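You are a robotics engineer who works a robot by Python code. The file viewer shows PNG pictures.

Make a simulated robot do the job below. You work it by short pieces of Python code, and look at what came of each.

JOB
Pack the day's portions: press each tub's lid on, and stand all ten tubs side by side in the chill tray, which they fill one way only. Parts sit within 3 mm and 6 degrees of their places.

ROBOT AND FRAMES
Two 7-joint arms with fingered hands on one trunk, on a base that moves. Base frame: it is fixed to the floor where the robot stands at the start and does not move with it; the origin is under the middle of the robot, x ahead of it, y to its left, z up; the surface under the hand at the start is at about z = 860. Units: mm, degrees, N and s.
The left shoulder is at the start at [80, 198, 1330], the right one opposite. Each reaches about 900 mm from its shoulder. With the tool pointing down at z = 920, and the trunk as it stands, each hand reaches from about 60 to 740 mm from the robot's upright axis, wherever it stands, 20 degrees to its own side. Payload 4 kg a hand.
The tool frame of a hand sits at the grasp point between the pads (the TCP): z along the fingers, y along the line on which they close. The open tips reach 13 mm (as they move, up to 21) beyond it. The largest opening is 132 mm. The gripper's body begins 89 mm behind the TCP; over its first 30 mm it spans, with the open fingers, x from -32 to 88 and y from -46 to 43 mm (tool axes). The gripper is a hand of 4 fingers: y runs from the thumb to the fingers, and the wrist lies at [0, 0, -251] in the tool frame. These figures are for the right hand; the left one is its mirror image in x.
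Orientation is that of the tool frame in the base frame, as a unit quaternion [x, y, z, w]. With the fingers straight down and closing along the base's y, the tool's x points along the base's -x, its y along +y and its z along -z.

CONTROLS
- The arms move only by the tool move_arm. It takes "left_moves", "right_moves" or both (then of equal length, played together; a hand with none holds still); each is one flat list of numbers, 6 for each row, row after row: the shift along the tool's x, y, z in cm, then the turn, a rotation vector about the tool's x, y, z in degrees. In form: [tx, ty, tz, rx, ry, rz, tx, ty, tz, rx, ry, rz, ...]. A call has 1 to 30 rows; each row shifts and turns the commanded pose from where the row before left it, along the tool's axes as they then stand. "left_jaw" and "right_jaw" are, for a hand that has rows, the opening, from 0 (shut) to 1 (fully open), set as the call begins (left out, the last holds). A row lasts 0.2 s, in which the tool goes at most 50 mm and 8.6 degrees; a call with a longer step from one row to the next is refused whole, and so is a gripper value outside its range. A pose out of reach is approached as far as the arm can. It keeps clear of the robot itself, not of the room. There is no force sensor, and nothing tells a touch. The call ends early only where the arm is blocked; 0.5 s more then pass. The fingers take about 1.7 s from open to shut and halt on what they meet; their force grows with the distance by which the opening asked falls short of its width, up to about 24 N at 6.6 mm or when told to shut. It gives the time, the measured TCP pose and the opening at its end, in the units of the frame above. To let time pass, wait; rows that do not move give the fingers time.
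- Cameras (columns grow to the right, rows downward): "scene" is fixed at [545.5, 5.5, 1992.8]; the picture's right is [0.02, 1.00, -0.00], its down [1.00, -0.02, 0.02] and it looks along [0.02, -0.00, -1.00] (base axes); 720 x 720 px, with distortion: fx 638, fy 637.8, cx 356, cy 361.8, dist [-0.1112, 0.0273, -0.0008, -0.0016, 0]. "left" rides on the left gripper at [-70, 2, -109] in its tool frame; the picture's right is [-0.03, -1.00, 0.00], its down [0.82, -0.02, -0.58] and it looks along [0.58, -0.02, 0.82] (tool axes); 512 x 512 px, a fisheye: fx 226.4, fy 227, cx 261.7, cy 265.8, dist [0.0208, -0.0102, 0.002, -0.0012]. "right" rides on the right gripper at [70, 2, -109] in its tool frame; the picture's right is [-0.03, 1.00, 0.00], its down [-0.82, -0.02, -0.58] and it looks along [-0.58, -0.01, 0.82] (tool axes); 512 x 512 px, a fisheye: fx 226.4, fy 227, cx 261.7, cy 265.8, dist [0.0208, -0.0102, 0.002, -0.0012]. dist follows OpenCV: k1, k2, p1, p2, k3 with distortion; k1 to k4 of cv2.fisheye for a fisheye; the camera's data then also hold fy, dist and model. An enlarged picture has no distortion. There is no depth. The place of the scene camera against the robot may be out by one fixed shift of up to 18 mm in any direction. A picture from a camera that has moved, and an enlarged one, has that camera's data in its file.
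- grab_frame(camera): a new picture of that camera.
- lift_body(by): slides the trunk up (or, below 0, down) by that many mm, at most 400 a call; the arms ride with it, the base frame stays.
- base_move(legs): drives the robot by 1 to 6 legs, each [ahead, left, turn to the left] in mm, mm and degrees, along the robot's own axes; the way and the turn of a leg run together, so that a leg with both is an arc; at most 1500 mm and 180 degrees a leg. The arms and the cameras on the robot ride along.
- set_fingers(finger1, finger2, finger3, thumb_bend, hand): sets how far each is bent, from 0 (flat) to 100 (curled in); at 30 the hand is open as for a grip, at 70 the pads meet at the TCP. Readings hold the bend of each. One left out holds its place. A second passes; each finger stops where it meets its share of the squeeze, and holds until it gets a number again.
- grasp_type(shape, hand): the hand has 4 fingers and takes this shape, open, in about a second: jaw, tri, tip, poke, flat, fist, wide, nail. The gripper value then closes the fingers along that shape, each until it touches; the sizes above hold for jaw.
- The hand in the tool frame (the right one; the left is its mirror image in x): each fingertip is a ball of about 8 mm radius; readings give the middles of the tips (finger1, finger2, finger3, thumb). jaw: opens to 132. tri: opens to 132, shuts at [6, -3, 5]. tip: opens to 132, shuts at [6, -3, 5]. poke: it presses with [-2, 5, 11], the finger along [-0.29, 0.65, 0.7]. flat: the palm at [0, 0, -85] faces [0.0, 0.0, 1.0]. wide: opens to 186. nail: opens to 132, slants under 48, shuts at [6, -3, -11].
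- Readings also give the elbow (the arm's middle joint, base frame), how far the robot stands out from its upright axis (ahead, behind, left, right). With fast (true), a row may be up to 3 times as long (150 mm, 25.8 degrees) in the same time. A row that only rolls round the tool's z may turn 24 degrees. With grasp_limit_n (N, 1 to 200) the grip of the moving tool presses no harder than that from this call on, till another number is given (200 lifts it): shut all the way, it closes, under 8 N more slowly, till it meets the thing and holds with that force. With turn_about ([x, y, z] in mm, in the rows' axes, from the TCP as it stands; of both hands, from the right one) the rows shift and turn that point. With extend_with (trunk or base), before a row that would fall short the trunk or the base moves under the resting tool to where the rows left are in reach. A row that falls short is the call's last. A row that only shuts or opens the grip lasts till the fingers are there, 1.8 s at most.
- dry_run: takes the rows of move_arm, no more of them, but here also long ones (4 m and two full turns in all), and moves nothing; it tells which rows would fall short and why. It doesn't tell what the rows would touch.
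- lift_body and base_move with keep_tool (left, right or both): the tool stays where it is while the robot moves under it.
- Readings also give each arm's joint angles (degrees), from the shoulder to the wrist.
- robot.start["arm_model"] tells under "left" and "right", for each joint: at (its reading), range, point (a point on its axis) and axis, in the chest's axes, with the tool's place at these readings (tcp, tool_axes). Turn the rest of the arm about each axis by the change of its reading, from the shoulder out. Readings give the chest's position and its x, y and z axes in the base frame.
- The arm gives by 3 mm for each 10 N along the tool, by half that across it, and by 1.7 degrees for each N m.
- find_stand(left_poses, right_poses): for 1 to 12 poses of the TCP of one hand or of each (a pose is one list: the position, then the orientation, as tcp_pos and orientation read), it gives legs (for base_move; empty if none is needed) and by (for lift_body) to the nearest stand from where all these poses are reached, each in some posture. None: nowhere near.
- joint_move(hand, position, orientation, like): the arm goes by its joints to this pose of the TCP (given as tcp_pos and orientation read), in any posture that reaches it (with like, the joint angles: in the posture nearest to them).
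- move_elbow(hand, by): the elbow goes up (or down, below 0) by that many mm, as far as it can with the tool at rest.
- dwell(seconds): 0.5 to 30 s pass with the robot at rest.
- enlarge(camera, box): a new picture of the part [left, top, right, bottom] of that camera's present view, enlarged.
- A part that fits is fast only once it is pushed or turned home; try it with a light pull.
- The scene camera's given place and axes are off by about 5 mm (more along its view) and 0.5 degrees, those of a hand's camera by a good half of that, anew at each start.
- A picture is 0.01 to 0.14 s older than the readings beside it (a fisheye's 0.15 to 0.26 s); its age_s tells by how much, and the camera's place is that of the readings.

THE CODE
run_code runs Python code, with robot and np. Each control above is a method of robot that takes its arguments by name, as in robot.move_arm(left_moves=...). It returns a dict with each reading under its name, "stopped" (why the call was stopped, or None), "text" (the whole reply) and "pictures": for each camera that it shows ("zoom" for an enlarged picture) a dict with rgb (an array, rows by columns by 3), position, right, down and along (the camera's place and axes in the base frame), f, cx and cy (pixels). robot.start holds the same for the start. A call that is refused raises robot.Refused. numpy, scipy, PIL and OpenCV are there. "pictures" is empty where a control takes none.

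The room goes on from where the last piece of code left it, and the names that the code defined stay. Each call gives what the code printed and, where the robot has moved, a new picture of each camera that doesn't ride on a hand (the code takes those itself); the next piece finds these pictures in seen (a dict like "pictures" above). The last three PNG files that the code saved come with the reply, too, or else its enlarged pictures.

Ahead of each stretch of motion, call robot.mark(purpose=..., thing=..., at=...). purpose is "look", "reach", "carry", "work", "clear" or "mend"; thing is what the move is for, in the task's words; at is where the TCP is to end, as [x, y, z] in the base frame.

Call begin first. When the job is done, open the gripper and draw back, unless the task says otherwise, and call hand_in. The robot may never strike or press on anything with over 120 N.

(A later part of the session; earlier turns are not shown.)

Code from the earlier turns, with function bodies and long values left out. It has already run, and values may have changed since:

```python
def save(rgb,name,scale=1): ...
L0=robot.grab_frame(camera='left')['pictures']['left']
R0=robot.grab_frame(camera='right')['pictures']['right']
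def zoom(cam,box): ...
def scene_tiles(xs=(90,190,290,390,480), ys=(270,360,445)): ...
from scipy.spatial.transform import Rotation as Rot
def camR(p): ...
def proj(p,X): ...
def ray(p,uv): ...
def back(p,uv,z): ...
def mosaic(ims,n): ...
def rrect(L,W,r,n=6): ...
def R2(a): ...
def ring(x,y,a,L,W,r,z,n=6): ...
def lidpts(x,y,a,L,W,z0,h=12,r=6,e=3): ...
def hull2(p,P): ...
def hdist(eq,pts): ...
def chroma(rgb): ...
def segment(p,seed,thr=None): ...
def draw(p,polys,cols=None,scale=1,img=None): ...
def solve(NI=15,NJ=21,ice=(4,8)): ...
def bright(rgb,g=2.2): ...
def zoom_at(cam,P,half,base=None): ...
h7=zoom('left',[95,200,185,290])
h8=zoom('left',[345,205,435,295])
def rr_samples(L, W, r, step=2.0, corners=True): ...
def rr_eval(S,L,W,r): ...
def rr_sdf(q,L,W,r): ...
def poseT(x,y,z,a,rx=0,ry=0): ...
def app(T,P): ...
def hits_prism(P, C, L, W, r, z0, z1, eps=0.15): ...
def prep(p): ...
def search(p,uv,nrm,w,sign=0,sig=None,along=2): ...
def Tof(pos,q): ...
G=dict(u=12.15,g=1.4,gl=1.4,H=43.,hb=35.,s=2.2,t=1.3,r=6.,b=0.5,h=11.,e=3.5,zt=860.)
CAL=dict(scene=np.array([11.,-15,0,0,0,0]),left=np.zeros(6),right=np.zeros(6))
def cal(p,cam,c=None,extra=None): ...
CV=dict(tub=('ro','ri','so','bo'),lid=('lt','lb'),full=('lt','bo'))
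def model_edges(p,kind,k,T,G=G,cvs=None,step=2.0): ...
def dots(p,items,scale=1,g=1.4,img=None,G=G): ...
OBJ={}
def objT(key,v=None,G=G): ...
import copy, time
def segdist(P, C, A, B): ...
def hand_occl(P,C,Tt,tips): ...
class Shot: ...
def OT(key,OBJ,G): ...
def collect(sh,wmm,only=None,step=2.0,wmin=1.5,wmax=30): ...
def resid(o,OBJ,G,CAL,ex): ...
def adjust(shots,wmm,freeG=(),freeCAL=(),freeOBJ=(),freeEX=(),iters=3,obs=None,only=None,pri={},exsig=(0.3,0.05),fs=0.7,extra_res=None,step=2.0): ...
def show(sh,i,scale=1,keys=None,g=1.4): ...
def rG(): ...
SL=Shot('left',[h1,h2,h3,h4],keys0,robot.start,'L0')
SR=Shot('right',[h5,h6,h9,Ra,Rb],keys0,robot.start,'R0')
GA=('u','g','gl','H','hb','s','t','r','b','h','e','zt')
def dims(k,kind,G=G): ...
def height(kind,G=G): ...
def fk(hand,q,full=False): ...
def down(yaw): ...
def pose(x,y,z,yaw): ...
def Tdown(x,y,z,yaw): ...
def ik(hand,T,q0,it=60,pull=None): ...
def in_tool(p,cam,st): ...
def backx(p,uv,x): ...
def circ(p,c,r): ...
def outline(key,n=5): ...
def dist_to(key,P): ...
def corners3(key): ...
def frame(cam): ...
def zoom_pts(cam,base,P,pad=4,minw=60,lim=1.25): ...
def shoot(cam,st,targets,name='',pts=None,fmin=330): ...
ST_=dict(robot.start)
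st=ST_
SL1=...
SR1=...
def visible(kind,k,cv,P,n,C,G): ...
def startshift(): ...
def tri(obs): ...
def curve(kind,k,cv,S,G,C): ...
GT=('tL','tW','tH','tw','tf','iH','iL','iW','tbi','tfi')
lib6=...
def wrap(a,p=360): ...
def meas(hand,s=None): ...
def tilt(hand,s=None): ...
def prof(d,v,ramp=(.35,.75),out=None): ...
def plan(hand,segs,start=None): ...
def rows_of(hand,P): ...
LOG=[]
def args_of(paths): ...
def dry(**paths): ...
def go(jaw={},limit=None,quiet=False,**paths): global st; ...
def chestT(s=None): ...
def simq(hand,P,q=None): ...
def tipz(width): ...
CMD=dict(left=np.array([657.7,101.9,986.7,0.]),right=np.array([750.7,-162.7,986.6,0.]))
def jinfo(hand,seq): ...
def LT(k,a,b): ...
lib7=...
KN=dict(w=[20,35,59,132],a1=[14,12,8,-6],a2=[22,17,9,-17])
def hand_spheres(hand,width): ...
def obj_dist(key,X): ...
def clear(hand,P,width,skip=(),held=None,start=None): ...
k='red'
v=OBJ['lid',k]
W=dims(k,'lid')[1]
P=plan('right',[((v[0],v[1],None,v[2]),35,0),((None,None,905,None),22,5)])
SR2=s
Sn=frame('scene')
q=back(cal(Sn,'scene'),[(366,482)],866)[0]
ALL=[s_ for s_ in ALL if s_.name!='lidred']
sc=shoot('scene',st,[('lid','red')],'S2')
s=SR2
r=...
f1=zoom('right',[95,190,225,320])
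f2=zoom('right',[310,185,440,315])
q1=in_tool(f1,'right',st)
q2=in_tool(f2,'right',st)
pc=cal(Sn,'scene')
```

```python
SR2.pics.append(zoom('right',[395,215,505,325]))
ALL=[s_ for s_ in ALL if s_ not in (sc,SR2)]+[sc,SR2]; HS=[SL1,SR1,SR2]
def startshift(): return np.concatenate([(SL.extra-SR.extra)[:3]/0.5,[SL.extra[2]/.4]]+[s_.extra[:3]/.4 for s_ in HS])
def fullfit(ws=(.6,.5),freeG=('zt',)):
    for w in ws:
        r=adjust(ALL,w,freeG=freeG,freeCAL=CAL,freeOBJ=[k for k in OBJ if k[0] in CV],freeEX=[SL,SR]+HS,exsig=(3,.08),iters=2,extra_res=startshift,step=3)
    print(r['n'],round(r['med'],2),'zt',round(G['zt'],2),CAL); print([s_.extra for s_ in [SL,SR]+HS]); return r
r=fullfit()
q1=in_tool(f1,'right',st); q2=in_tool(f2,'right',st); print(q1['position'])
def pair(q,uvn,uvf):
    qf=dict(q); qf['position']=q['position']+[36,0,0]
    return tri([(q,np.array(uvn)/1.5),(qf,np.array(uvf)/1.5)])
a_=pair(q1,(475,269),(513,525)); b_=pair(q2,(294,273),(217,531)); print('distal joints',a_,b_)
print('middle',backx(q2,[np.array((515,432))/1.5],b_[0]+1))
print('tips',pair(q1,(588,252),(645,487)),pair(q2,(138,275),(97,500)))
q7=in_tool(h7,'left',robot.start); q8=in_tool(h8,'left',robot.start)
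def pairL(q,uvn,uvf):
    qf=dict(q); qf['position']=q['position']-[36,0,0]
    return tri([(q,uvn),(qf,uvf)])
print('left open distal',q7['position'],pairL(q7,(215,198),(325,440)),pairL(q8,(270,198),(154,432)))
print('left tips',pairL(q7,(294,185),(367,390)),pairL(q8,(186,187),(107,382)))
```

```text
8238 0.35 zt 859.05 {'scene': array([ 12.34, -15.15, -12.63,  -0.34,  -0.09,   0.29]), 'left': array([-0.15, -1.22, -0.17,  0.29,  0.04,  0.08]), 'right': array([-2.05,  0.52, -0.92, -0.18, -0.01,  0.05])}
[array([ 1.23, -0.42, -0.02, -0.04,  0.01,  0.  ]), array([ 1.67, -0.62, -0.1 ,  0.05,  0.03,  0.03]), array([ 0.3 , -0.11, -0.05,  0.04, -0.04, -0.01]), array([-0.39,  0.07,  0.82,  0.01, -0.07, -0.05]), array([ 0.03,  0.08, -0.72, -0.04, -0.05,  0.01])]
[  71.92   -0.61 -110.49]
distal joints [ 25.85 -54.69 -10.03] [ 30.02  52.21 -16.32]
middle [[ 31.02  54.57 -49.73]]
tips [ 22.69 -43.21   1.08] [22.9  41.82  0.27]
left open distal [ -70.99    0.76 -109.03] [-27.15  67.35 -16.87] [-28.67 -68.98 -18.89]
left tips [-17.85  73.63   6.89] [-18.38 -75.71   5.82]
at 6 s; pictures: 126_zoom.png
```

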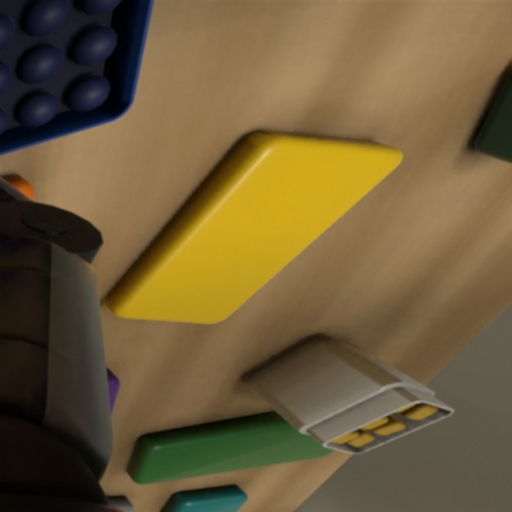

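```python
def camT(p):
    T=np.eye(4); T[:3,:3]=Rot.from_matrix(camR(p).T).as_matrix(); T[:3,3]=p['position']; return T
for nm,p,s_,h in (('L0',L0,robot.start,'left'),('L1',SL1.base,ST_,'left'),('R0',R0,robot.start,'right'),('R1',SR1.base,ST_,'right'),('R2',SR2.base,st,'right'),('now',frame('right'),st,'right')):
    M=np.linalg.inv(Tof(s_[h+'_tcp_pos'],s_[h+'_orientation']))@camT(p); print(nm,p['position'],M[:3,3],np.degrees(Rot.from_matrix(M[:3,:3]).as_rotvec()))
print([p['position'] for p in SR2.pics]); print(f1['position'])
print(robot.dry_run(right_moves=[0,0,0,0,0,0])['text'])
```

```text
L0 [ 422.4  164.  1096.5] [ -69.9     0.58 -109.6 ] [-27.5   28.04 -88.29]
L1 [ 725.1  104.3 1096.1] [ -66.96    2.4  -109.67] [-27.21  28.09 -88.22]
R0 [ 376.8 -101.  1095.7] [  70.3    2.3 -109.5] [-27.35 -28.08  88.3 ]
R1 [ 680.5 -161.1 1095.8] [  70.42    1.6  -109.06] [-27.35 -27.99  88.25]
R2 [ 767.8 -154.8 1015.3] [  71.76    1.44 -109.45] [-27.47 -28.04  88.38]
now [ 767.8 -154.8 1015.3] [  71.76    1.44 -109.45] [-27.47 -28.04  88.38]
[array([ 767.8, -154.8, 1015.3]), array([ 767.8, -154.8, 1015.3]), array([ 767.8, -154.8, 1015.3]), array([ 767.8, -154.8, 1015.3]), array([ 767.8, -154.8, 1015.3]), array([ 767.8, -154.8, 1015.3]), array([ 767.8, -154.8, 1015.3])]
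[ 767.8 -154.8 1015.3]
every row is in reach
right fingertips at the last pose, as now bent (base frame): [[742.0, -92.0, 900.0], [753.0, -57.0, 900.0], [837.0, -84.0, 900.0], [826.0, -118.0, 901.0]]
at 6 s; pictures: scene
```

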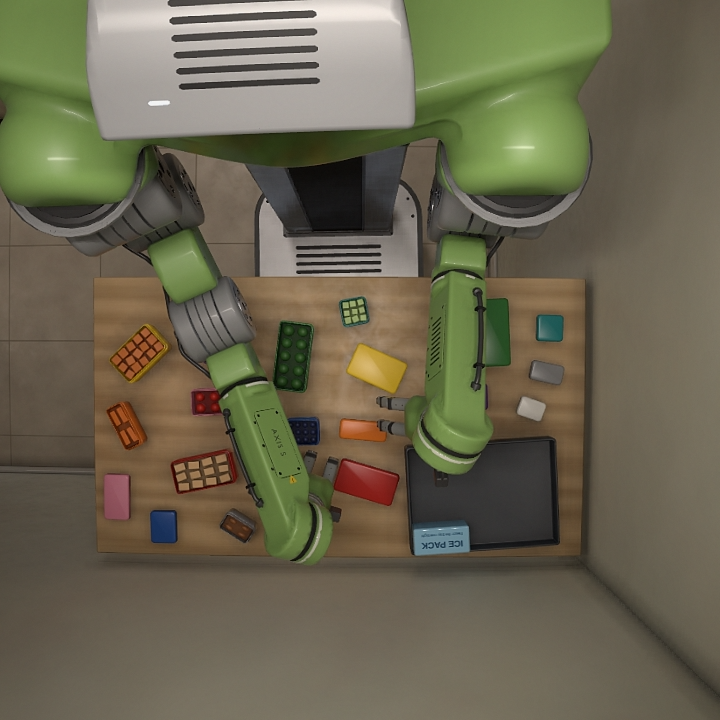

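```python
lib8=r'''
KN=dict(w=[20,35,47,59,73,132],a1=[16,14,12.5,11,9,-6],a2=[28,23,19,15,10.5,-17])
def tipz(width): return 5.3
def mk(pos,rv):
    T=np.eye(4); T[:3,:3]=Rot.from_rotvec(np.radians(rv)).as_matrix(); T[:3,3]=pos; return T
MOUNT=dict(left=mk([-70,2,-109.4],[-27.38,28.05,-88.28]),right=mk([70.2,2,-109.3],[-27.38,-28.04,88.3]))
def toolT(sh):
    """tool pose in the map, by the hand camera"""
    p=dict(sh.base); T=camT(p)@np.linalg.inv(MOUNT[sh.cam])
    c0=cal(sh.base,sh.cam); c1=cal(sh.base,sh.cam,extra=sh.extra)
    return camT(c1)@np.linalg.inv(camT(c0))@T
def as4(T,ref): 
    yaw=np.degrees(np.arctan2(-T[1,0],-T[0,0])); return np.r_[T[:3,3],ref+wrap(yaw-ref)]
def _tool(s,h):
    if h==s.cam and hasattr(s,'base'): return toolT(s)
    return Tof(s.st[h+'_tcp_pos'],s.st[h+'_orientation'])
Shot.tool=_tool
BIAS=dict(left=np.zeros(4),right=np.zeros(4))
def locate(sh,ws=(2.5,1.5,.8,.5),only=None,exsig=(2,.1)):
    for w in ws: r=adjust([sh],w,freeEX=[sh],exsig=exsig,iters=2,only=only)
    T=toolT(sh); b=as4(T,CMD[sh.cam][3])-CMD[sh.cam]
    print('locate',sh.name,'n',r['n'],'med',round(r['med'],2),'extra',sh.extra.round(2),'bias',b.round(2),'tilt',np.degrees(T[:2,2]).round(2))
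    return b
'''
exec(lib8)
BIAS['right']=as4(toolT(SR2),72)-CMD['right']; BIAS['left']=as4(toolT(SL1),0)-CMD['left']; print(BIAS)
k='red'; v=OBJ['lid',k]; W=dims(k,'lid')[1]
tg=np.array([v[0],v[1],873.8,v[2]])-BIAS['right']
P=plan('right',[((tg[0],tg[1],None,tg[3]),30,0),((None,None,tg[2],None),10,2,(.5,),(.2,.5,.8))])
u=OBJ['lid','white']
PL=plan('left',[((u[0]-BIAS['left'][0],u[1]-BIAS['left'][1],935,u[2]+90),35,0)])
print(P.round(1)); print(clear('right',P,W+14)); print(len(PL),clear('left',PL,[61,132])); print(dry(right=P,left=PL))
```

```text
{'left': array([-2.51,  0.12,  0.09, -0.03]), 'right': array([-1.06, -0.44,  0.35, -0.15])}
[[791.9 -77.9 905.   72.3]
 [791.8 -56.7 905.   72.3]
 [791.7 -28.5 905.   72.4]
 [791.6  -7.3 901.1  72.4]
 [791.6   2.6 893.2  72.4]
 [791.6   2.6 885.3  72.4]
 [791.6   2.6 879.   72.4]
 [791.6   2.6 875.   72.4]
 [791.6   2.6 873.5  72.4]]
{'red_lid': 6.1, 'blue_tub': 14.3, 'orange_lid': 16.6, 'tray_tray': 23.8}
21 {'leftwall': 23.5, 'tray_tray': 29.0, 'purple_lid': 52.5, 'white_lid': 54.3}
left hand would fall short: row 8, 9, 10, 11, 12, 13, 14, 15, 16, 17 (row 8: the arm would meet the robot's body; short by 7.0 mm and 5.0 degrees; another posture of the arm reaches the last pose; with extend_with the robot looks for a place from which the rows are in reach)
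left fingertips at the last pose, as now bent (base frame): [[621.0, 232.0, 930.0], [655.0, 220.0, 930.0], [707.0, 358.0, 930.0], [673.0, 371.0, 930.0]]
right fingertips at the last pose, as now bent (base frame): [[742.0, -1.0, 869.0], [753.0, 33.0, 869.0], [837.0, 6.0, 868.0], [826.0, -28.0, 870.0]]
at 6 s; pictures: scene
```

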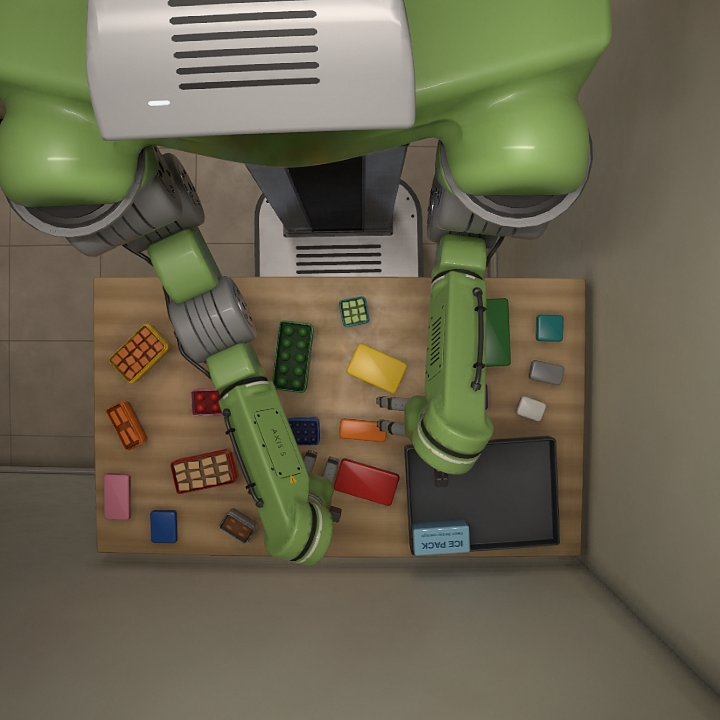

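```python
def short(t): return ' | '.join(l for l in t.split('\n') if 'fingertips' not in l)[:260]
e=[u[0]+2.5,u[1],935,u[2]+90]
cands={
 'noyaw':[((e[0],e[1],935,None),35,0)],
 'yawonly':[((None,None,None,e[3]),35,0)],
 'downfirst':[((None,None,935,None),20,0),((e[0],e[1],935,e[3]),35,3)],
 'out':[((700,None,935,None),20,0),((700,e[1],935,e[3]),35,3),((e[0],None,None,None),20,4)],
 'short':[((670,230,940,e[3]),35,0)],
}
for n_,sg in cands.items():
    PL=plan('left',sg); print(n_,len(PL),short(dry(left=PL)))
```

```text
noyaw 8 left hand would fall short: row 4, 5, 6, 7, 8 (row 4: the arm would meet the robot's body; short by 32.0 mm and 0.0 degrees; another posture of the arm reaches the last pose; with extend_with the robot looks for a place from which the rows are in reach)
yawonly 21 every row is in reach
downfirst 23 left hand would fall short: row 10, 11, 12, 13, 14, 15, 16, 17, 18, 19 (row 10: the arm would meet the robot's body; short by 3.0 mm and 3.0 degrees; another posture of the arm reaches the last pose; with extend_with the robot looks for a place from which the 
out 24 every row is in reach
short 21 left hand would fall short: row 12, 13, 14, 15, 16, 17, 18, 19, 20 (row 12: the arm would meet the robot's body; short by 7.0 mm and 8.0 degrees; another posture of the arm reaches the last pose; with extend_with the robot looks for a place from which the rows
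at 6 s; pictures: scene
```

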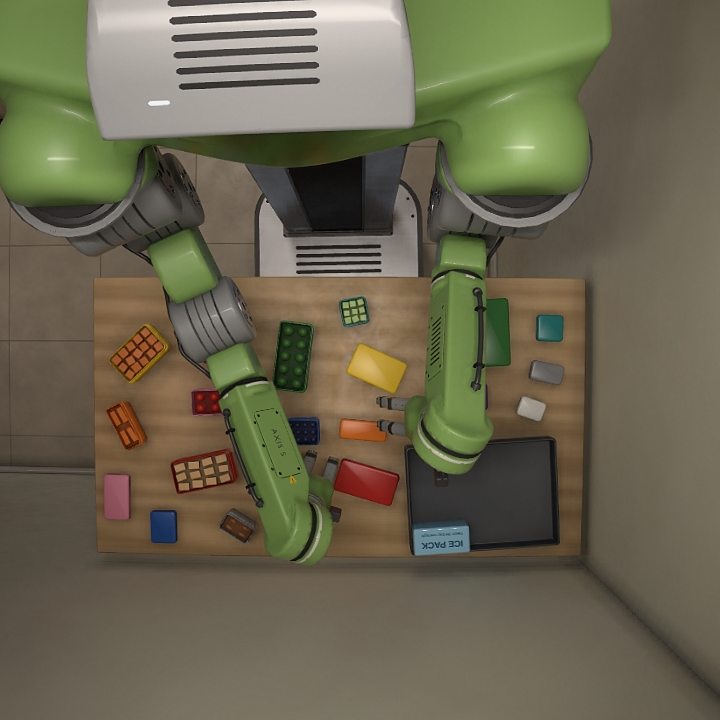

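```python
def xy(kd,k): return list(OBJ[kd,k][:2])
base=[[700,102,935,30],[700,296,935,159]]
for nm,tgs in (('white lid',[xy('lid','white')+[873,159]]),('white tub',[xy('lid','white')+[935,159],xy('tub','white')+[935,141],xy('tub','white')+[905,141]]),
   ('green lid',[xy('lid','green')+[935,181],xy('lid','green')+[873,181]]),('green lid 91',[xy('lid','green')+[935,91],xy('lid','green')+[873,91]]),('teal lid',[xy('lid','teal')+[935,177],xy('lid','teal')+[873,177]]),('grey lid',[xy('lid','grey')+[935,257],xy('lid','grey')+[873,257]]),
   ('purple lid',[xy('lid','purple')+[935,91],xy('lid','purple')+[873,91]]),('teal tub',[[640,100,935,190],xy('tub','teal')+[935,190],xy('tub','teal')+[905,190]])):
    print(nm,':',short(dry(left=np.array(base+tgs))))
for nm,tgs in (('yellow tub',[[750,-380,935,0],xy('tub','yellow')+[935,-47],xy('tub','yellow')+[905,-47]]),('orange tub',[[750,-380,935,0],xy('tub','orange')+[905,26]]),('purple tub',[[750,-240,935,0],xy('tub','purple')+[905,-55]]),('pink lid',[[750,-240,935,0],xy('lid','pink')+[873,0]]),('pink tub',[[750,-240,935,0],xy('tub','pink')+[905,91]])):
    print(nm,':',short(dry(right=np.array(tgs))))
```

```text
white lid : every row is in reach
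white tub : left hand would fall short: row 4, 5 (row 4: the arm would meet the robot's body; short by 178.0 mm and 15.0 degrees; another posture of the arm reaches the last pose; with extend_with the robot looks for a place from which the rows are in reach)
green lid : left hand would fall short: row 3, 4 (row 3: the arm would meet the robot's body; short by 124.0 mm and 15.0 degrees; no clear posture reaches the last pose from here; it does with the base 0.0 mm ahead and 100.0 to the left; it does with the tool turned by [-
green lid 91 : left hand would fall short: row 3, 4 (row 3: the arm would meet the robot's body; short by 130.0 mm and 48.0 degrees; no clear posture reaches the last pose from here; it does with the base 0.0 mm ahead and 100.0 to the left; it does with the tool turned by [-
teal lid : left hand would fall short: row 3, 4 (row 3: the arm would meet the robot's body; short by 101.0 mm and 10.0 degrees; another posture of the arm reaches the last pose; with extend_with the robot looks for a place from which the rows are in reach)
grey lid : left hand would fall short: row 3 (row 3: the arm would meet the robot's body; short by 13.0 mm and 12.0 degrees; another posture of the arm reaches the last pose; with extend_with the robot looks for a place from which the rows are in reach)
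purple lid : left hand would fall short: row 3, 4 (row 3: the arm would meet the robot's body; short by 66.0 mm and 32.0 degrees; another posture of the arm reaches the last pose; with extend_with the robot looks for a place from which the rows are in reach)
teal tub : left hand would fall short: row 3, 4, 5 (row 3: the arm would meet the robot's body; short by 109.0 mm and 16.0 degrees; another posture of the arm reaches the last pose; with extend_with the robot looks for a place from which the rows are in reach)
yellow tub : right hand would fall short: row 2, 3 (row 2: the arm would meet the robot's body; short by 94.0 mm and 23.0 degrees; the last pose is in reach with the trunk moved by 50.0 mm; with extend_with the robot looks for a place from which the rows are in reach)
orange tub : every row is in reach
purple tub : every row is in reach
pink lid : every row is in reach
pink tub : every row is in reach
at 6 s; pictures: scene
```

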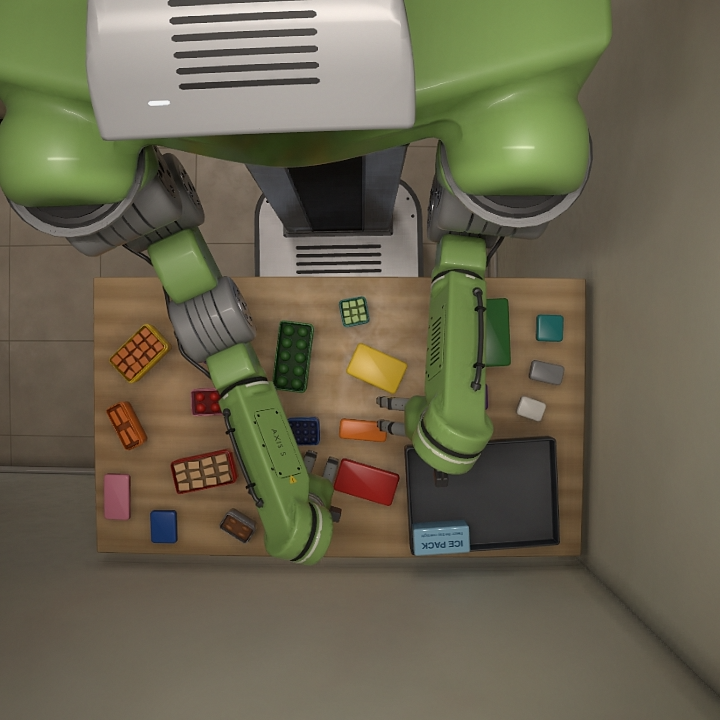

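```python
PL=plan('left',[((815,256,965,159.4),35,0)])
print(len(PL),clear('left',PL,[61,132]),short(dry(right=P,left=PL)))
robot.mark(purpose='reach',thing='red lid',at=[v[0],v[1],874])
go(right=P,left=PL,jaw={'left':62})
s=shoot('right',st,[('lid','red'),('tub','blue'),('lid','orange')],'R3',fmin=250); SR3=s
b=locate(s); print(toolT(s)[:3,3]); print(st['right_fingertips'])
save(s.base['rgb'],'a.png',2); save(mosaic([show(s,i) for i in range(len(s.pics))],3),'b.png')
```

```text
21 {'ice_ice': 53.2, 'tray_tray': 55.7, 'leftwall': 59.6, 'front': 79.0} every row is in reach
right rows 21 cmd [791.6   2.6 873.5  72.4] off [-2.07  2.27  1.65  0.15] tilt [ 0.07 -0.09] w 73.1 q [-33   6  50  45 136 124   7] zc 1342.5
left rows 21 cmd [815.  256.  965.  159.4] off [-2.8   1.3  -0.2   0.09] tilt [-0.04 -0.23] w 60.7 q [ 16  -5  66  53 117 151  -9] zc 1342.5
locate R3 n 507 med 0.43 extra [ 1.63 -1.27 -0.66  0.02  0.04 -0.07] bias [-1.14 -0.01  0.45  0.15] tilt [ 0.05 -0.05]
[790.43   2.62 873.9 ]
[[17.6, 44.9, 5.0], [-17.4, 45.1, 5.4], [-18.1, -44.4, 4.6], [18.0, -44.6, 4.9]]
at 11 s; pictures: scene, a.png, b.png
```

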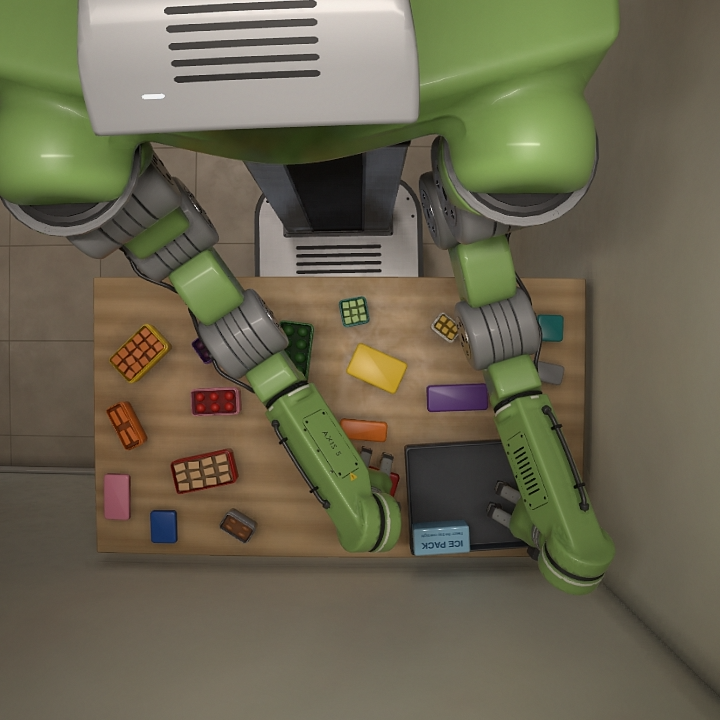

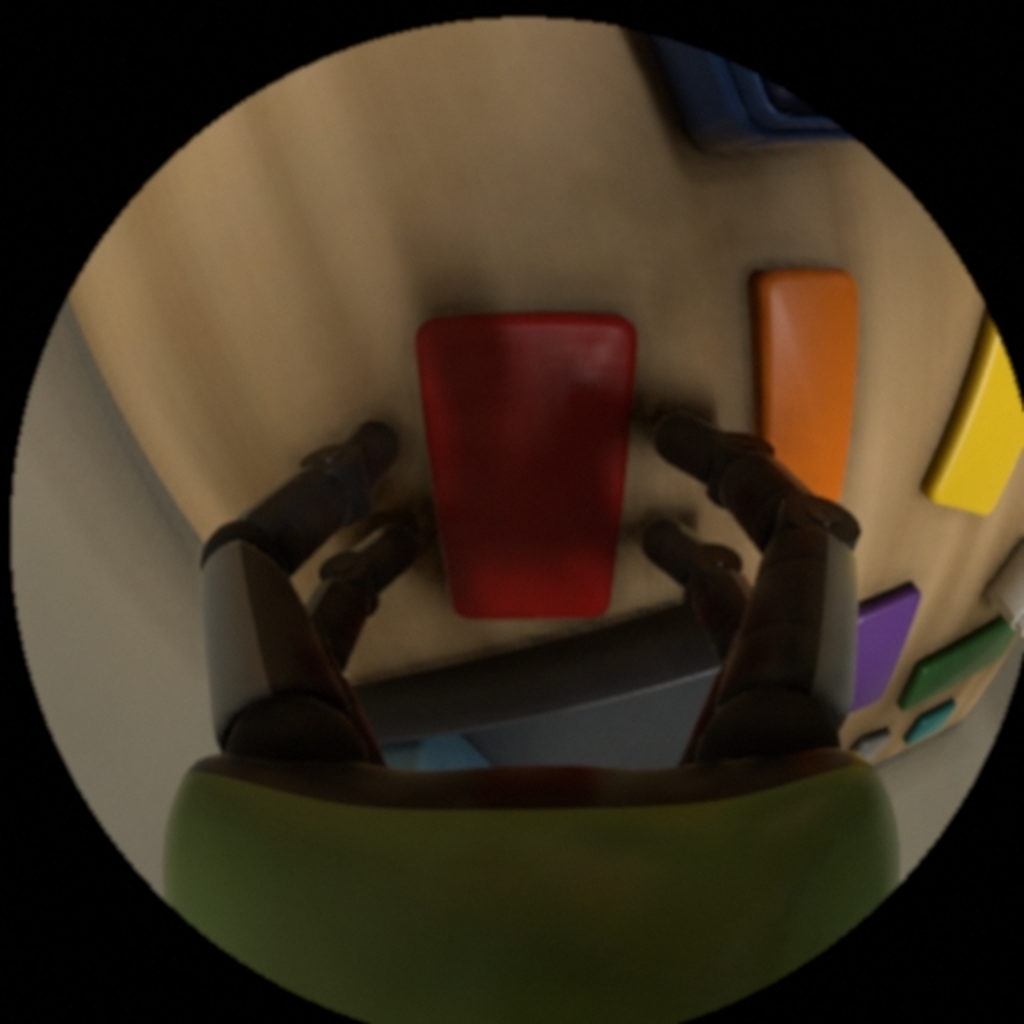

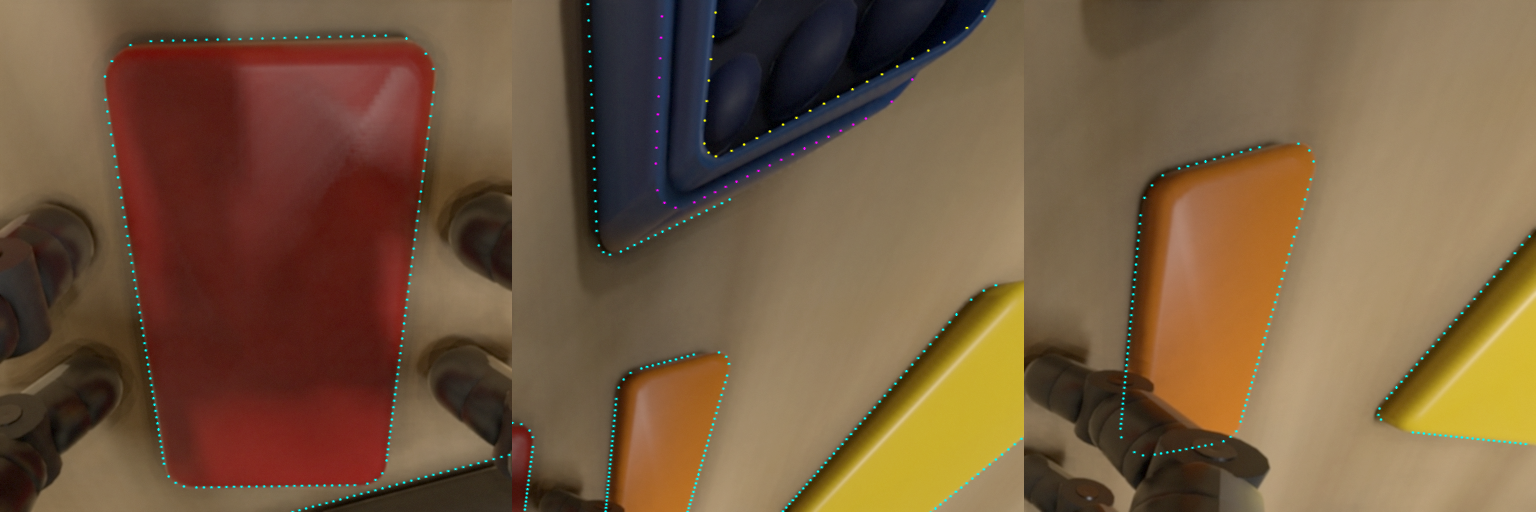

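```python
HS.append(SR3); ALL.append(SR3)
SL2=shoot('left',st,[('ice','ice')],'L2',pts=[np.array([[905,330,875],[905,330,897],[850,335,897],[905,270,897.]]),np.array([[905,200,875],[905,270,897],[860,200,897.]]),np.array([[720,330,875],[720,330,897],[780,335,897],[720,270,897.]]),np.array([[725,80,875],[725,80,897],[790,80,897],[725,150,897.]]),corners3(('lid','red'))])
BIAS['right']=b
go(right=[CMD['right']+[0,0,-1.1,0]],quiet=True)
go(right=[CMD['right']],jaw={'right':0})
print(st['right_fingertips'])
s=shoot('right',st,[('lid','red'),('lid','orange')],'R4',fmin=250); locate(s,only=[k for k in OBJ if k!=('lid','red')])
save(show(s,0,1.5),'a.png')
```

```text
right rows 1 cmd [791.6   2.6 872.4  72.4] off [-1.87  2.17  2.75  0.15] tilt [ 0.07 -0.09] w 52.4 q [-33   6  50  45 136 124   7] zc 1342.5
[[17.7, 36.8, 5.9], [-18.6, 36.0, 4.2], [-18.5, -33.9, 4.9], [18.0, -34.1, 6.5]]
locate R4 n 134 med 0.32 extra [ 0.99 -0.45 -1.1  -0.01  0.05 -0.06] bias [-1.68  0.75  0.95  0.13] tilt [ 0.09 -0.03]
at 13 s; pictures: scene, a.png
```

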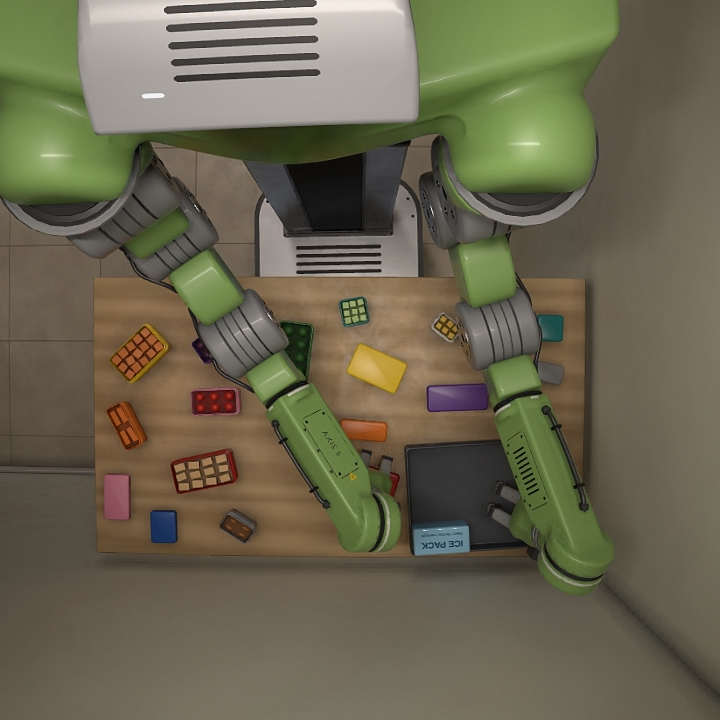

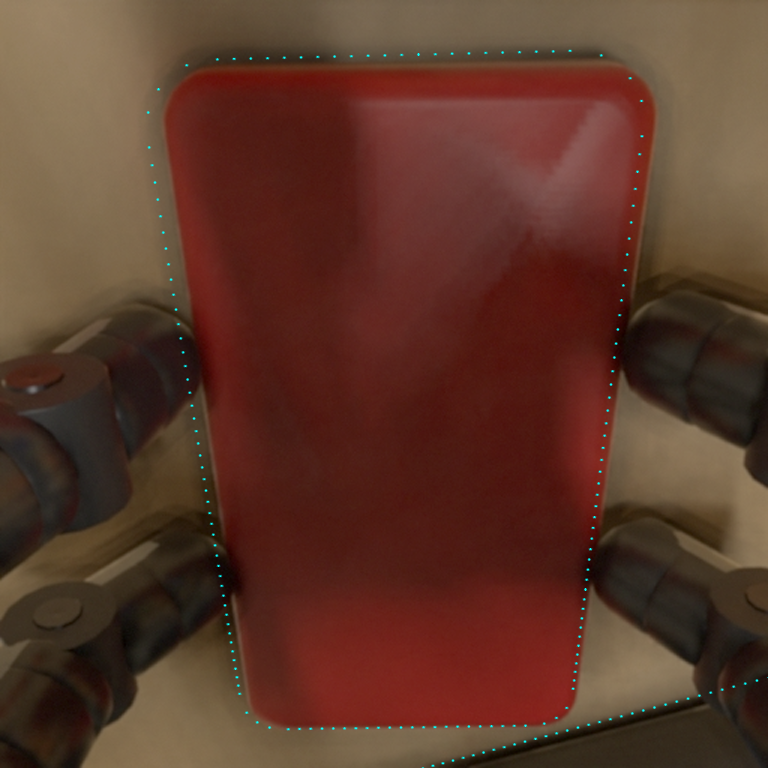

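```python
lib9=r'''
HELD={}
def T6(T,ref):
    yaw=np.degrees(np.arctan2(T[1,0],T[0,0])); yaw=ref+wrap(yaw-ref)
    rv=np.degrees(Rot.from_matrix(T[:3,:3]@Rot.from_euler('z',-yaw,degrees=True).as_matrix()).as_rotvec())
    return np.array([T[0,3],T[1,3],yaw,T[2,3],rv[0],rv[1]])
def fit_held(sh,key,M,ws=(3,2,1.2,.7,.5),sig=(3,3,2,1.0,1.0,1.0)):
    """M: the thing's pose in the tool frame (guess). returns the fitted one"""
    Tt=toolT(sh); v0=T6(Tt@M,OBJ[key][2]); OBJ[key]=v0.copy()
    for w in ws: r=adjust([sh],w,freeOBJ=[key],only=[key],iters=2,pri={key:(v0,sig)})
    M2=np.linalg.inv(Tt)@OT(key,OBJ,G)
    e=np.degrees(Rot.from_matrix(M2[:3,:3]@np.diag([-1,1,-1.]).T).as_rotvec()) if M2[0,0]<0 else np.degrees(Rot.from_matrix(M2[:3,:3]@np.diag([1,-1,-1.]).T).as_rotvec())
    print('held',key,'n',r['n'],'med',round(r['med'],2),'in tool',M2[:3,3].round(2),'rot',e.round(2),'world',OBJ[key].round(2),'sd',np.array([r['sd'][('O',key,i)] for i in range(6)]).round(2))
    return M2
def heldpts(key,M):
    L,W=dims(key[1],key[0]); return app(M,np.c_[rrect(L,W,7,3),np.zeros(12)].tolist()+[[x,y,0] for x in(-L/4,0,L/4) for y in(-W/2,W/2)])
'''
exec(lib9)
key=('lid','red'); M=np.linalg.inv(toolT(s))@OT(key,OBJ,G); M=fit_held(s,key,M); HELD['right']=M
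t=OBJ['tub','red']; zh=G['zt']+41.4+M[2,3]+10
tg=np.array([t[0],t[1],zh,t[2]])-BIAS['right']
P=plan('right',[((None,None,945,None),20,0,(.3,.7)),((tg[0],tg[1],None,tg[3]),40,3),((None,None,tg[2],None),10,2)])
print(P.round(0)); print(clear('right',P,54,skip=[key],held=heldpts(key,M)),short(dry(right=P)))
robot.mark(purpose='carry',thing='red lid',at=[t[0],t[1],zh-18])
go(right=P)
OBJ[key]=T6(Tdown(*(CMD['right']+BIAS['right']))@M,t[2])
s=shoot('right',st,[key,('tub','red'),('tub','pink'),('tub','grey'),('tub','blue')],'R5',fmin=250); SR5=s
b=locate(s,only=[k for k in OBJ if k!=key]); M=fit_held(s,key,M); print(t)
save(s.base['rgb'],'a.png',2); save(mosaic([show(s,i) for i in range(len(s.pics))],3),'b.png')
```

```text
held ('lid', 'red') n 82 med 0.3 in tool [-0.16  0.4  15.78] rot [-0.18 -0.47  0.84] world [789.58   3.64  71.73 857.53   0.48  -0.06] sd [0.14 0.14 0.22 0.23 0.3  0.52]
[[ 792.    3.  878.   72.]
 [ 792.    3.  891.   72.]
 [ 792.    3.  909.   72.]
 [ 790.  -11.  927.   74.]
 [ 788.  -41.  940.   77.]
 [ 784.  -80.  945.   81.]
 [ 780. -119.  945.   85.]
 [ 777. -158.  945.   89.]
 [ 773. -198.  945.   93.]
 [ 770. -237.  945.   97.]
 [ 767. -266.  942.  100.]
 [ 766. -280.  935.  101.]
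 [ 766. -280.  929.  101.]
 [ 766. -280.  926.  101.]]
{'red_tub': 9.0, 'tray_tray': 10.8, 'orange_lid': 23.3, 'blue_tub': 36.0} every row is in reach
right rows 14 cmd [ 765.8 -280.1  925.8  101.4] off [-3.81  0.18 -0.28  0.08] tilt [-0.06 -0.25] w 51.1 q [  3 -28  84  52 128 138 -67] zc 1334.7
locate R5 n 218 med 0.81 extra [-0.16 -0.44 -3.26  0.03 -0.01  0.1 ] bias [-4.15  0.62 -1.2   0.19] tilt [-0.1  -0.15]
held ('lid', 'red') n 134 med 0.19 in tool [ 0.06  0.94 15.1 ] rot [-0.18 -1.11  0.78] world [ 760.73 -279.74  100.77  909.48    0.9     0.49] sd [0.1  0.08 0.16 0.15 0.21 0.51]
[ 764.67 -280.09  101.51]
at 16 s; pictures: scene, a.png, b.png
```

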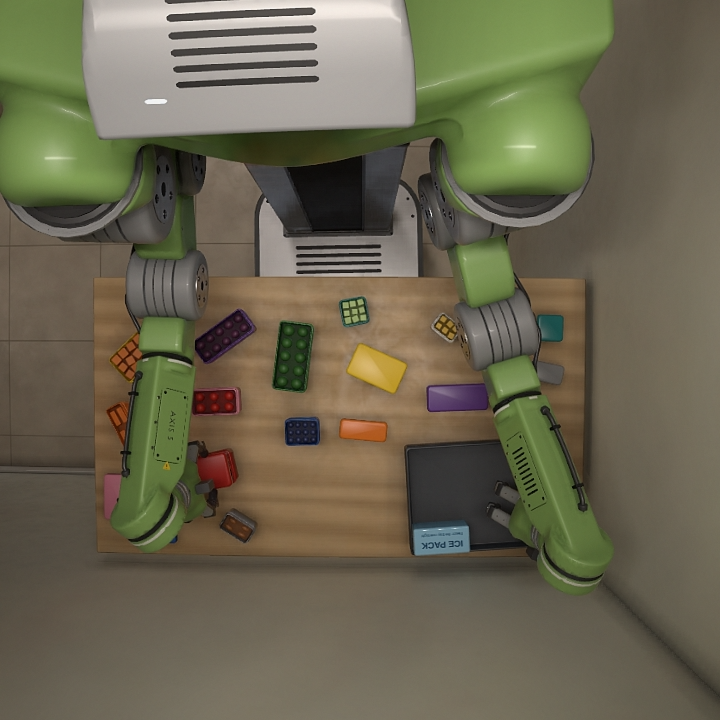

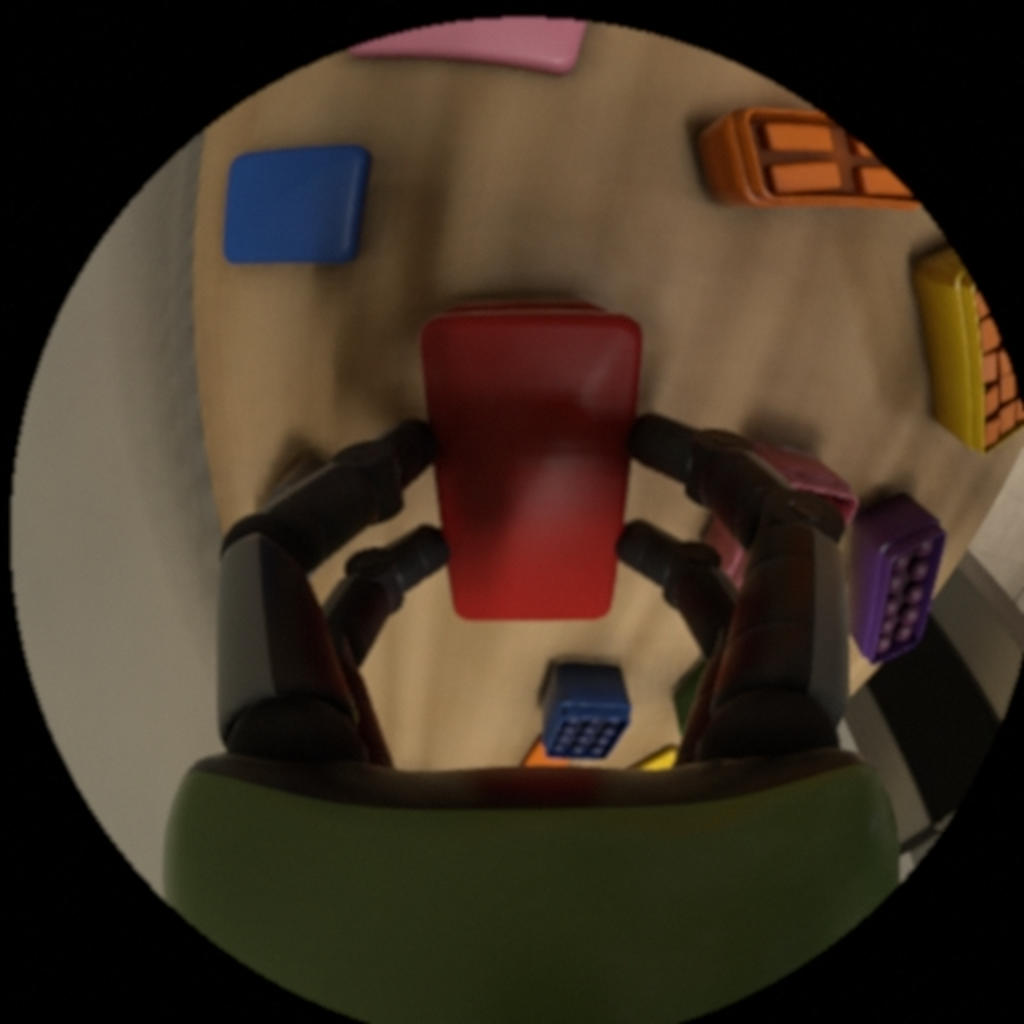

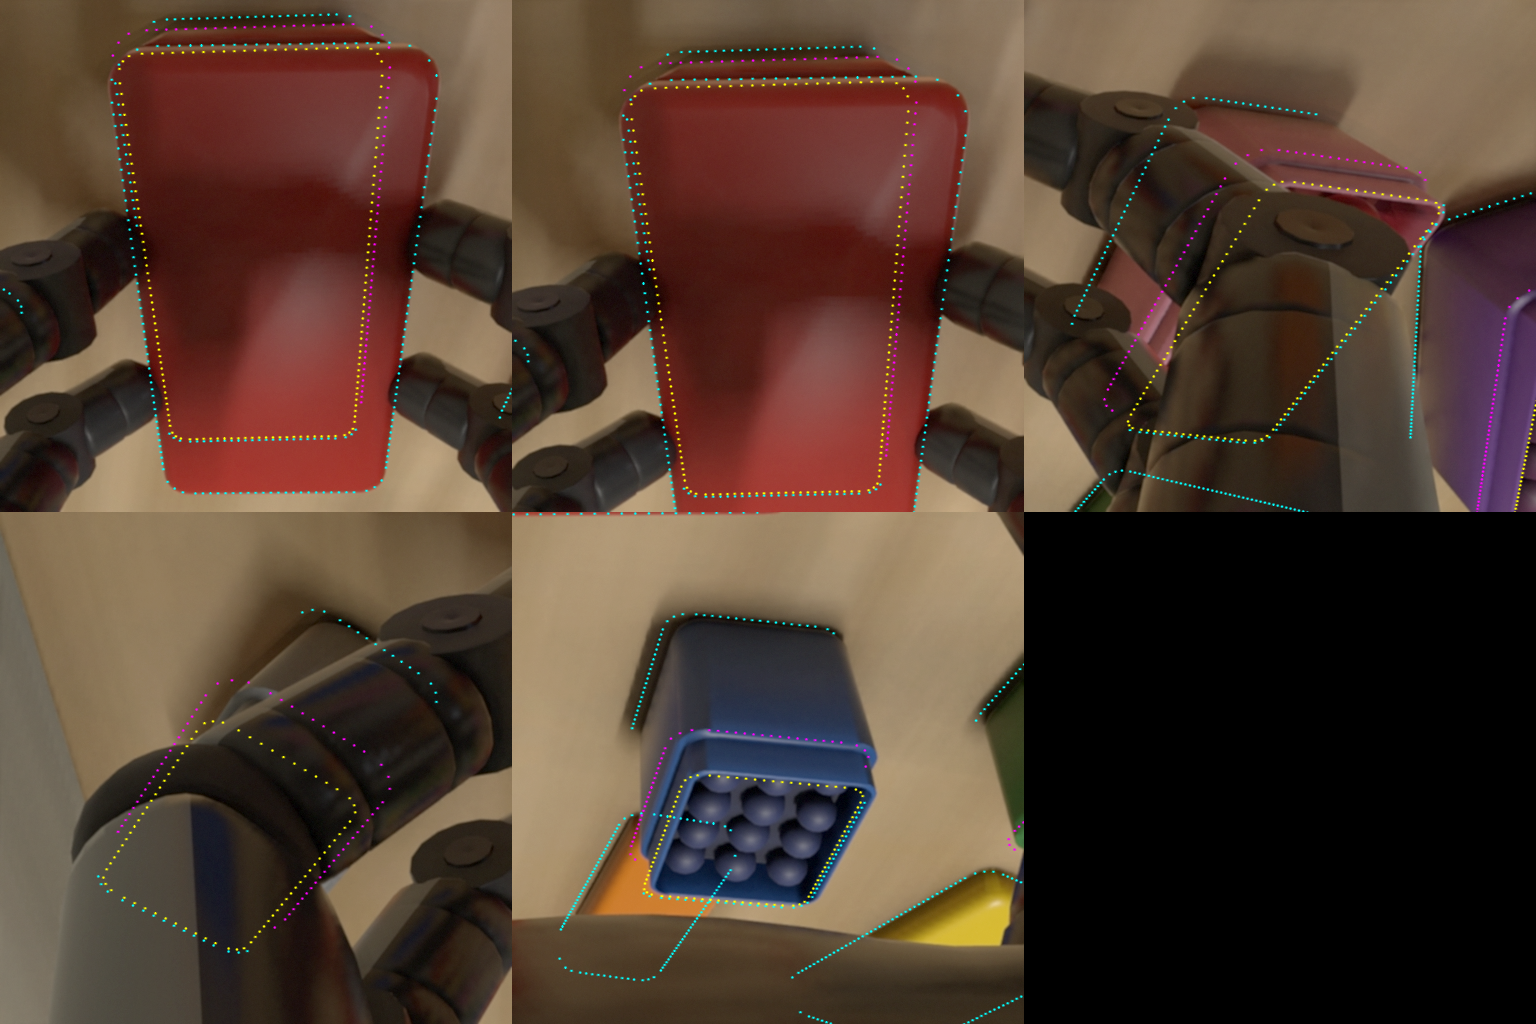

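```python
lib10=r'''
def vis_pts(sh,key,lim=1.08):
    p=cal(sh.base,sh.cam,extra=sh.extra); C=p['position']; T=OT(key,OBJ,G)
    E=model_edges(p,key[0],key[1],T,G,step=4)
    if not E: return np.zeros((0,3))
    P=np.concatenate([e[2] for e in E]); d=P-C; th=np.arccos(np.clip((d@p['along'])/np.linalg.norm(d,axis=1),-1,1))
    P=P[th<lim]
    if not len(P): return P
    occ=np.zeros(len(P),bool)
    for h in ('left','right'):
        if sh.cam in (h,'scene'): occ|=hand_occl(P,C,sh.tool(h),sh.st[h+'_fingertips'])
    for k2 in sh.keys:
        if k2==key or k2[0]=='tray': continue
        T2=OT(k2,OBJ,G)
        if np.linalg.norm(T2[:2,3]-T[:2,3])>260: continue
        Ti=np.linalg.inv(T2); L,W=dims(k2[1],k2[0])
        occ|=hits_prism(app(Ti,P),np.broadcast_to(app(Ti,C),P.shape),L+1,W+1,G['r'],0,height(k2[0])+.5)
    return P[~occ]
def hand_occl(P,C,Tt,tips):
    Ti=np.linalg.inv(Tt); P=app(Ti,P); C=app(Ti,C); o=np.zeros(len(P),bool)
    for t in np.asarray(tips):
        sg=np.sign(t[1]); w=2*abs(t[1])-16
        j1=t+[0,sg*np.interp(w,KN['w'],KN['a1']),-21]; j2=np.array([t[0],t[1]+sg*np.interp(w,KN['w'],KN['a2']),-49.]); ba=np.array([t[0],sg*34,-88.])
        o|=segdist(P,C,t,j1)<11; o|=segdist(P,C,j1,j2)<14; o|=segdist(P,C,j2,ba)<15
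    d=P-C; t=(-86-C[2])/np.where(d[:,2]>1e-6,d[:,2],1e-6); q=C+t[:,None]*d
    o|=(np.abs(q[:,1])<60)&(q[:,0]*np.sign(C[0])<(26 if abs(C[0])<90 else -1e9))&(abs(C[0])<90)
    o|=hits_prism(P,np.broadcast_to(C,P.shape),70,96,10,-250,-86)
    return o
def look(cam,name,first=(),n=7,lim=1.08):
    s=Shot(cam,[],list(OBJ),st,name); s.base=frame(cam); C=s.base['position']
    V={k:vis_pts(s,k,lim) for k in OBJ if k[0] in CV}
    score={k:(1/np.linalg.norm(P-C,axis=1)**1.5).sum() for k,P in V.items() if len(P)>=8}
    ks=[k for k in first if k in score]+[k for k in sorted(score,key=lambda k:-score[k]) if k not in first][:n]
    pc=cal(s.base,cam); boxes=[]
    for k in ks:
        uv=proj(pc,V[k]); groups=[uv]
        while groups:
            g=groups.pop(); lo,hi=g.min(0)-7,g.max(0)+7; c=(lo+hi)/2; hw=max((hi-lo).max(),70)/2
            far=np.hypot(*(np.abs(c-[261.7,265.8])+hw))
            if (hw>90 or (far>275 and hw>38)) and len(g)>8:
                a=int((hi-lo).argmax()); m=g[:,a]<c[a]; groups+=[x for x in (g[m],g[~m]) if len(x)>=4]; continue
            bx=np.clip(np.r_[c-hw,c+hw],0,512).round()
            if any((b[:2]<=lo+4).all() and (b[2:]>=hi-4).all() for b in boxes): continue
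            boxes.append(bx)
    for bx in boxes[:12]:
        z=zoom(cam,bx)
        if z['f']>280: s.pics.append(z)
    return s
def sheet(s,name='b.png',n=4,sc=.75,g=1.6): save(mosaic([show(s,i,g=g) for i in range(min(len(s.pics),12))],n),name,sc)
'''
exec(lib10)
t0=time.time(); s=look('right','R5',[key]); SR5=s; print(len(s.pics),[round(p['f']) for p in s.pics],time.time()-t0)
b=locate(s,ws=(4,3,2,1.2,.8,.5),only=[k for k in OBJ if k!=key]); M=fit_held(s,key,M); print(t,time.time()-t0)
sheet(s)
```

```text
8 [597, 352, 292, 467, 308, 286, 831, 1025] 5.853307008743286
locate R5 n 1328 med 0.47 extra [ 2.37 -1.79 -1.54 -0.12  0.01  0.06] bias [-1.61 -1.02  0.33  0.14] tilt [-0.12 -0.31]
held ('lid', 'red') n 144 med 0.26 in tool [ 0.04  0.96 15.08] rot [-0.16 -1.07  0.75] world [ 763.24 -281.41  100.76  911.03    0.71    0.48] sd [0.07 0.07 0.12 0.15 0.2  0.52]
[ 764.67 -280.09  101.51] 9.68588376045227
at 16 s; pictures: b.png
```

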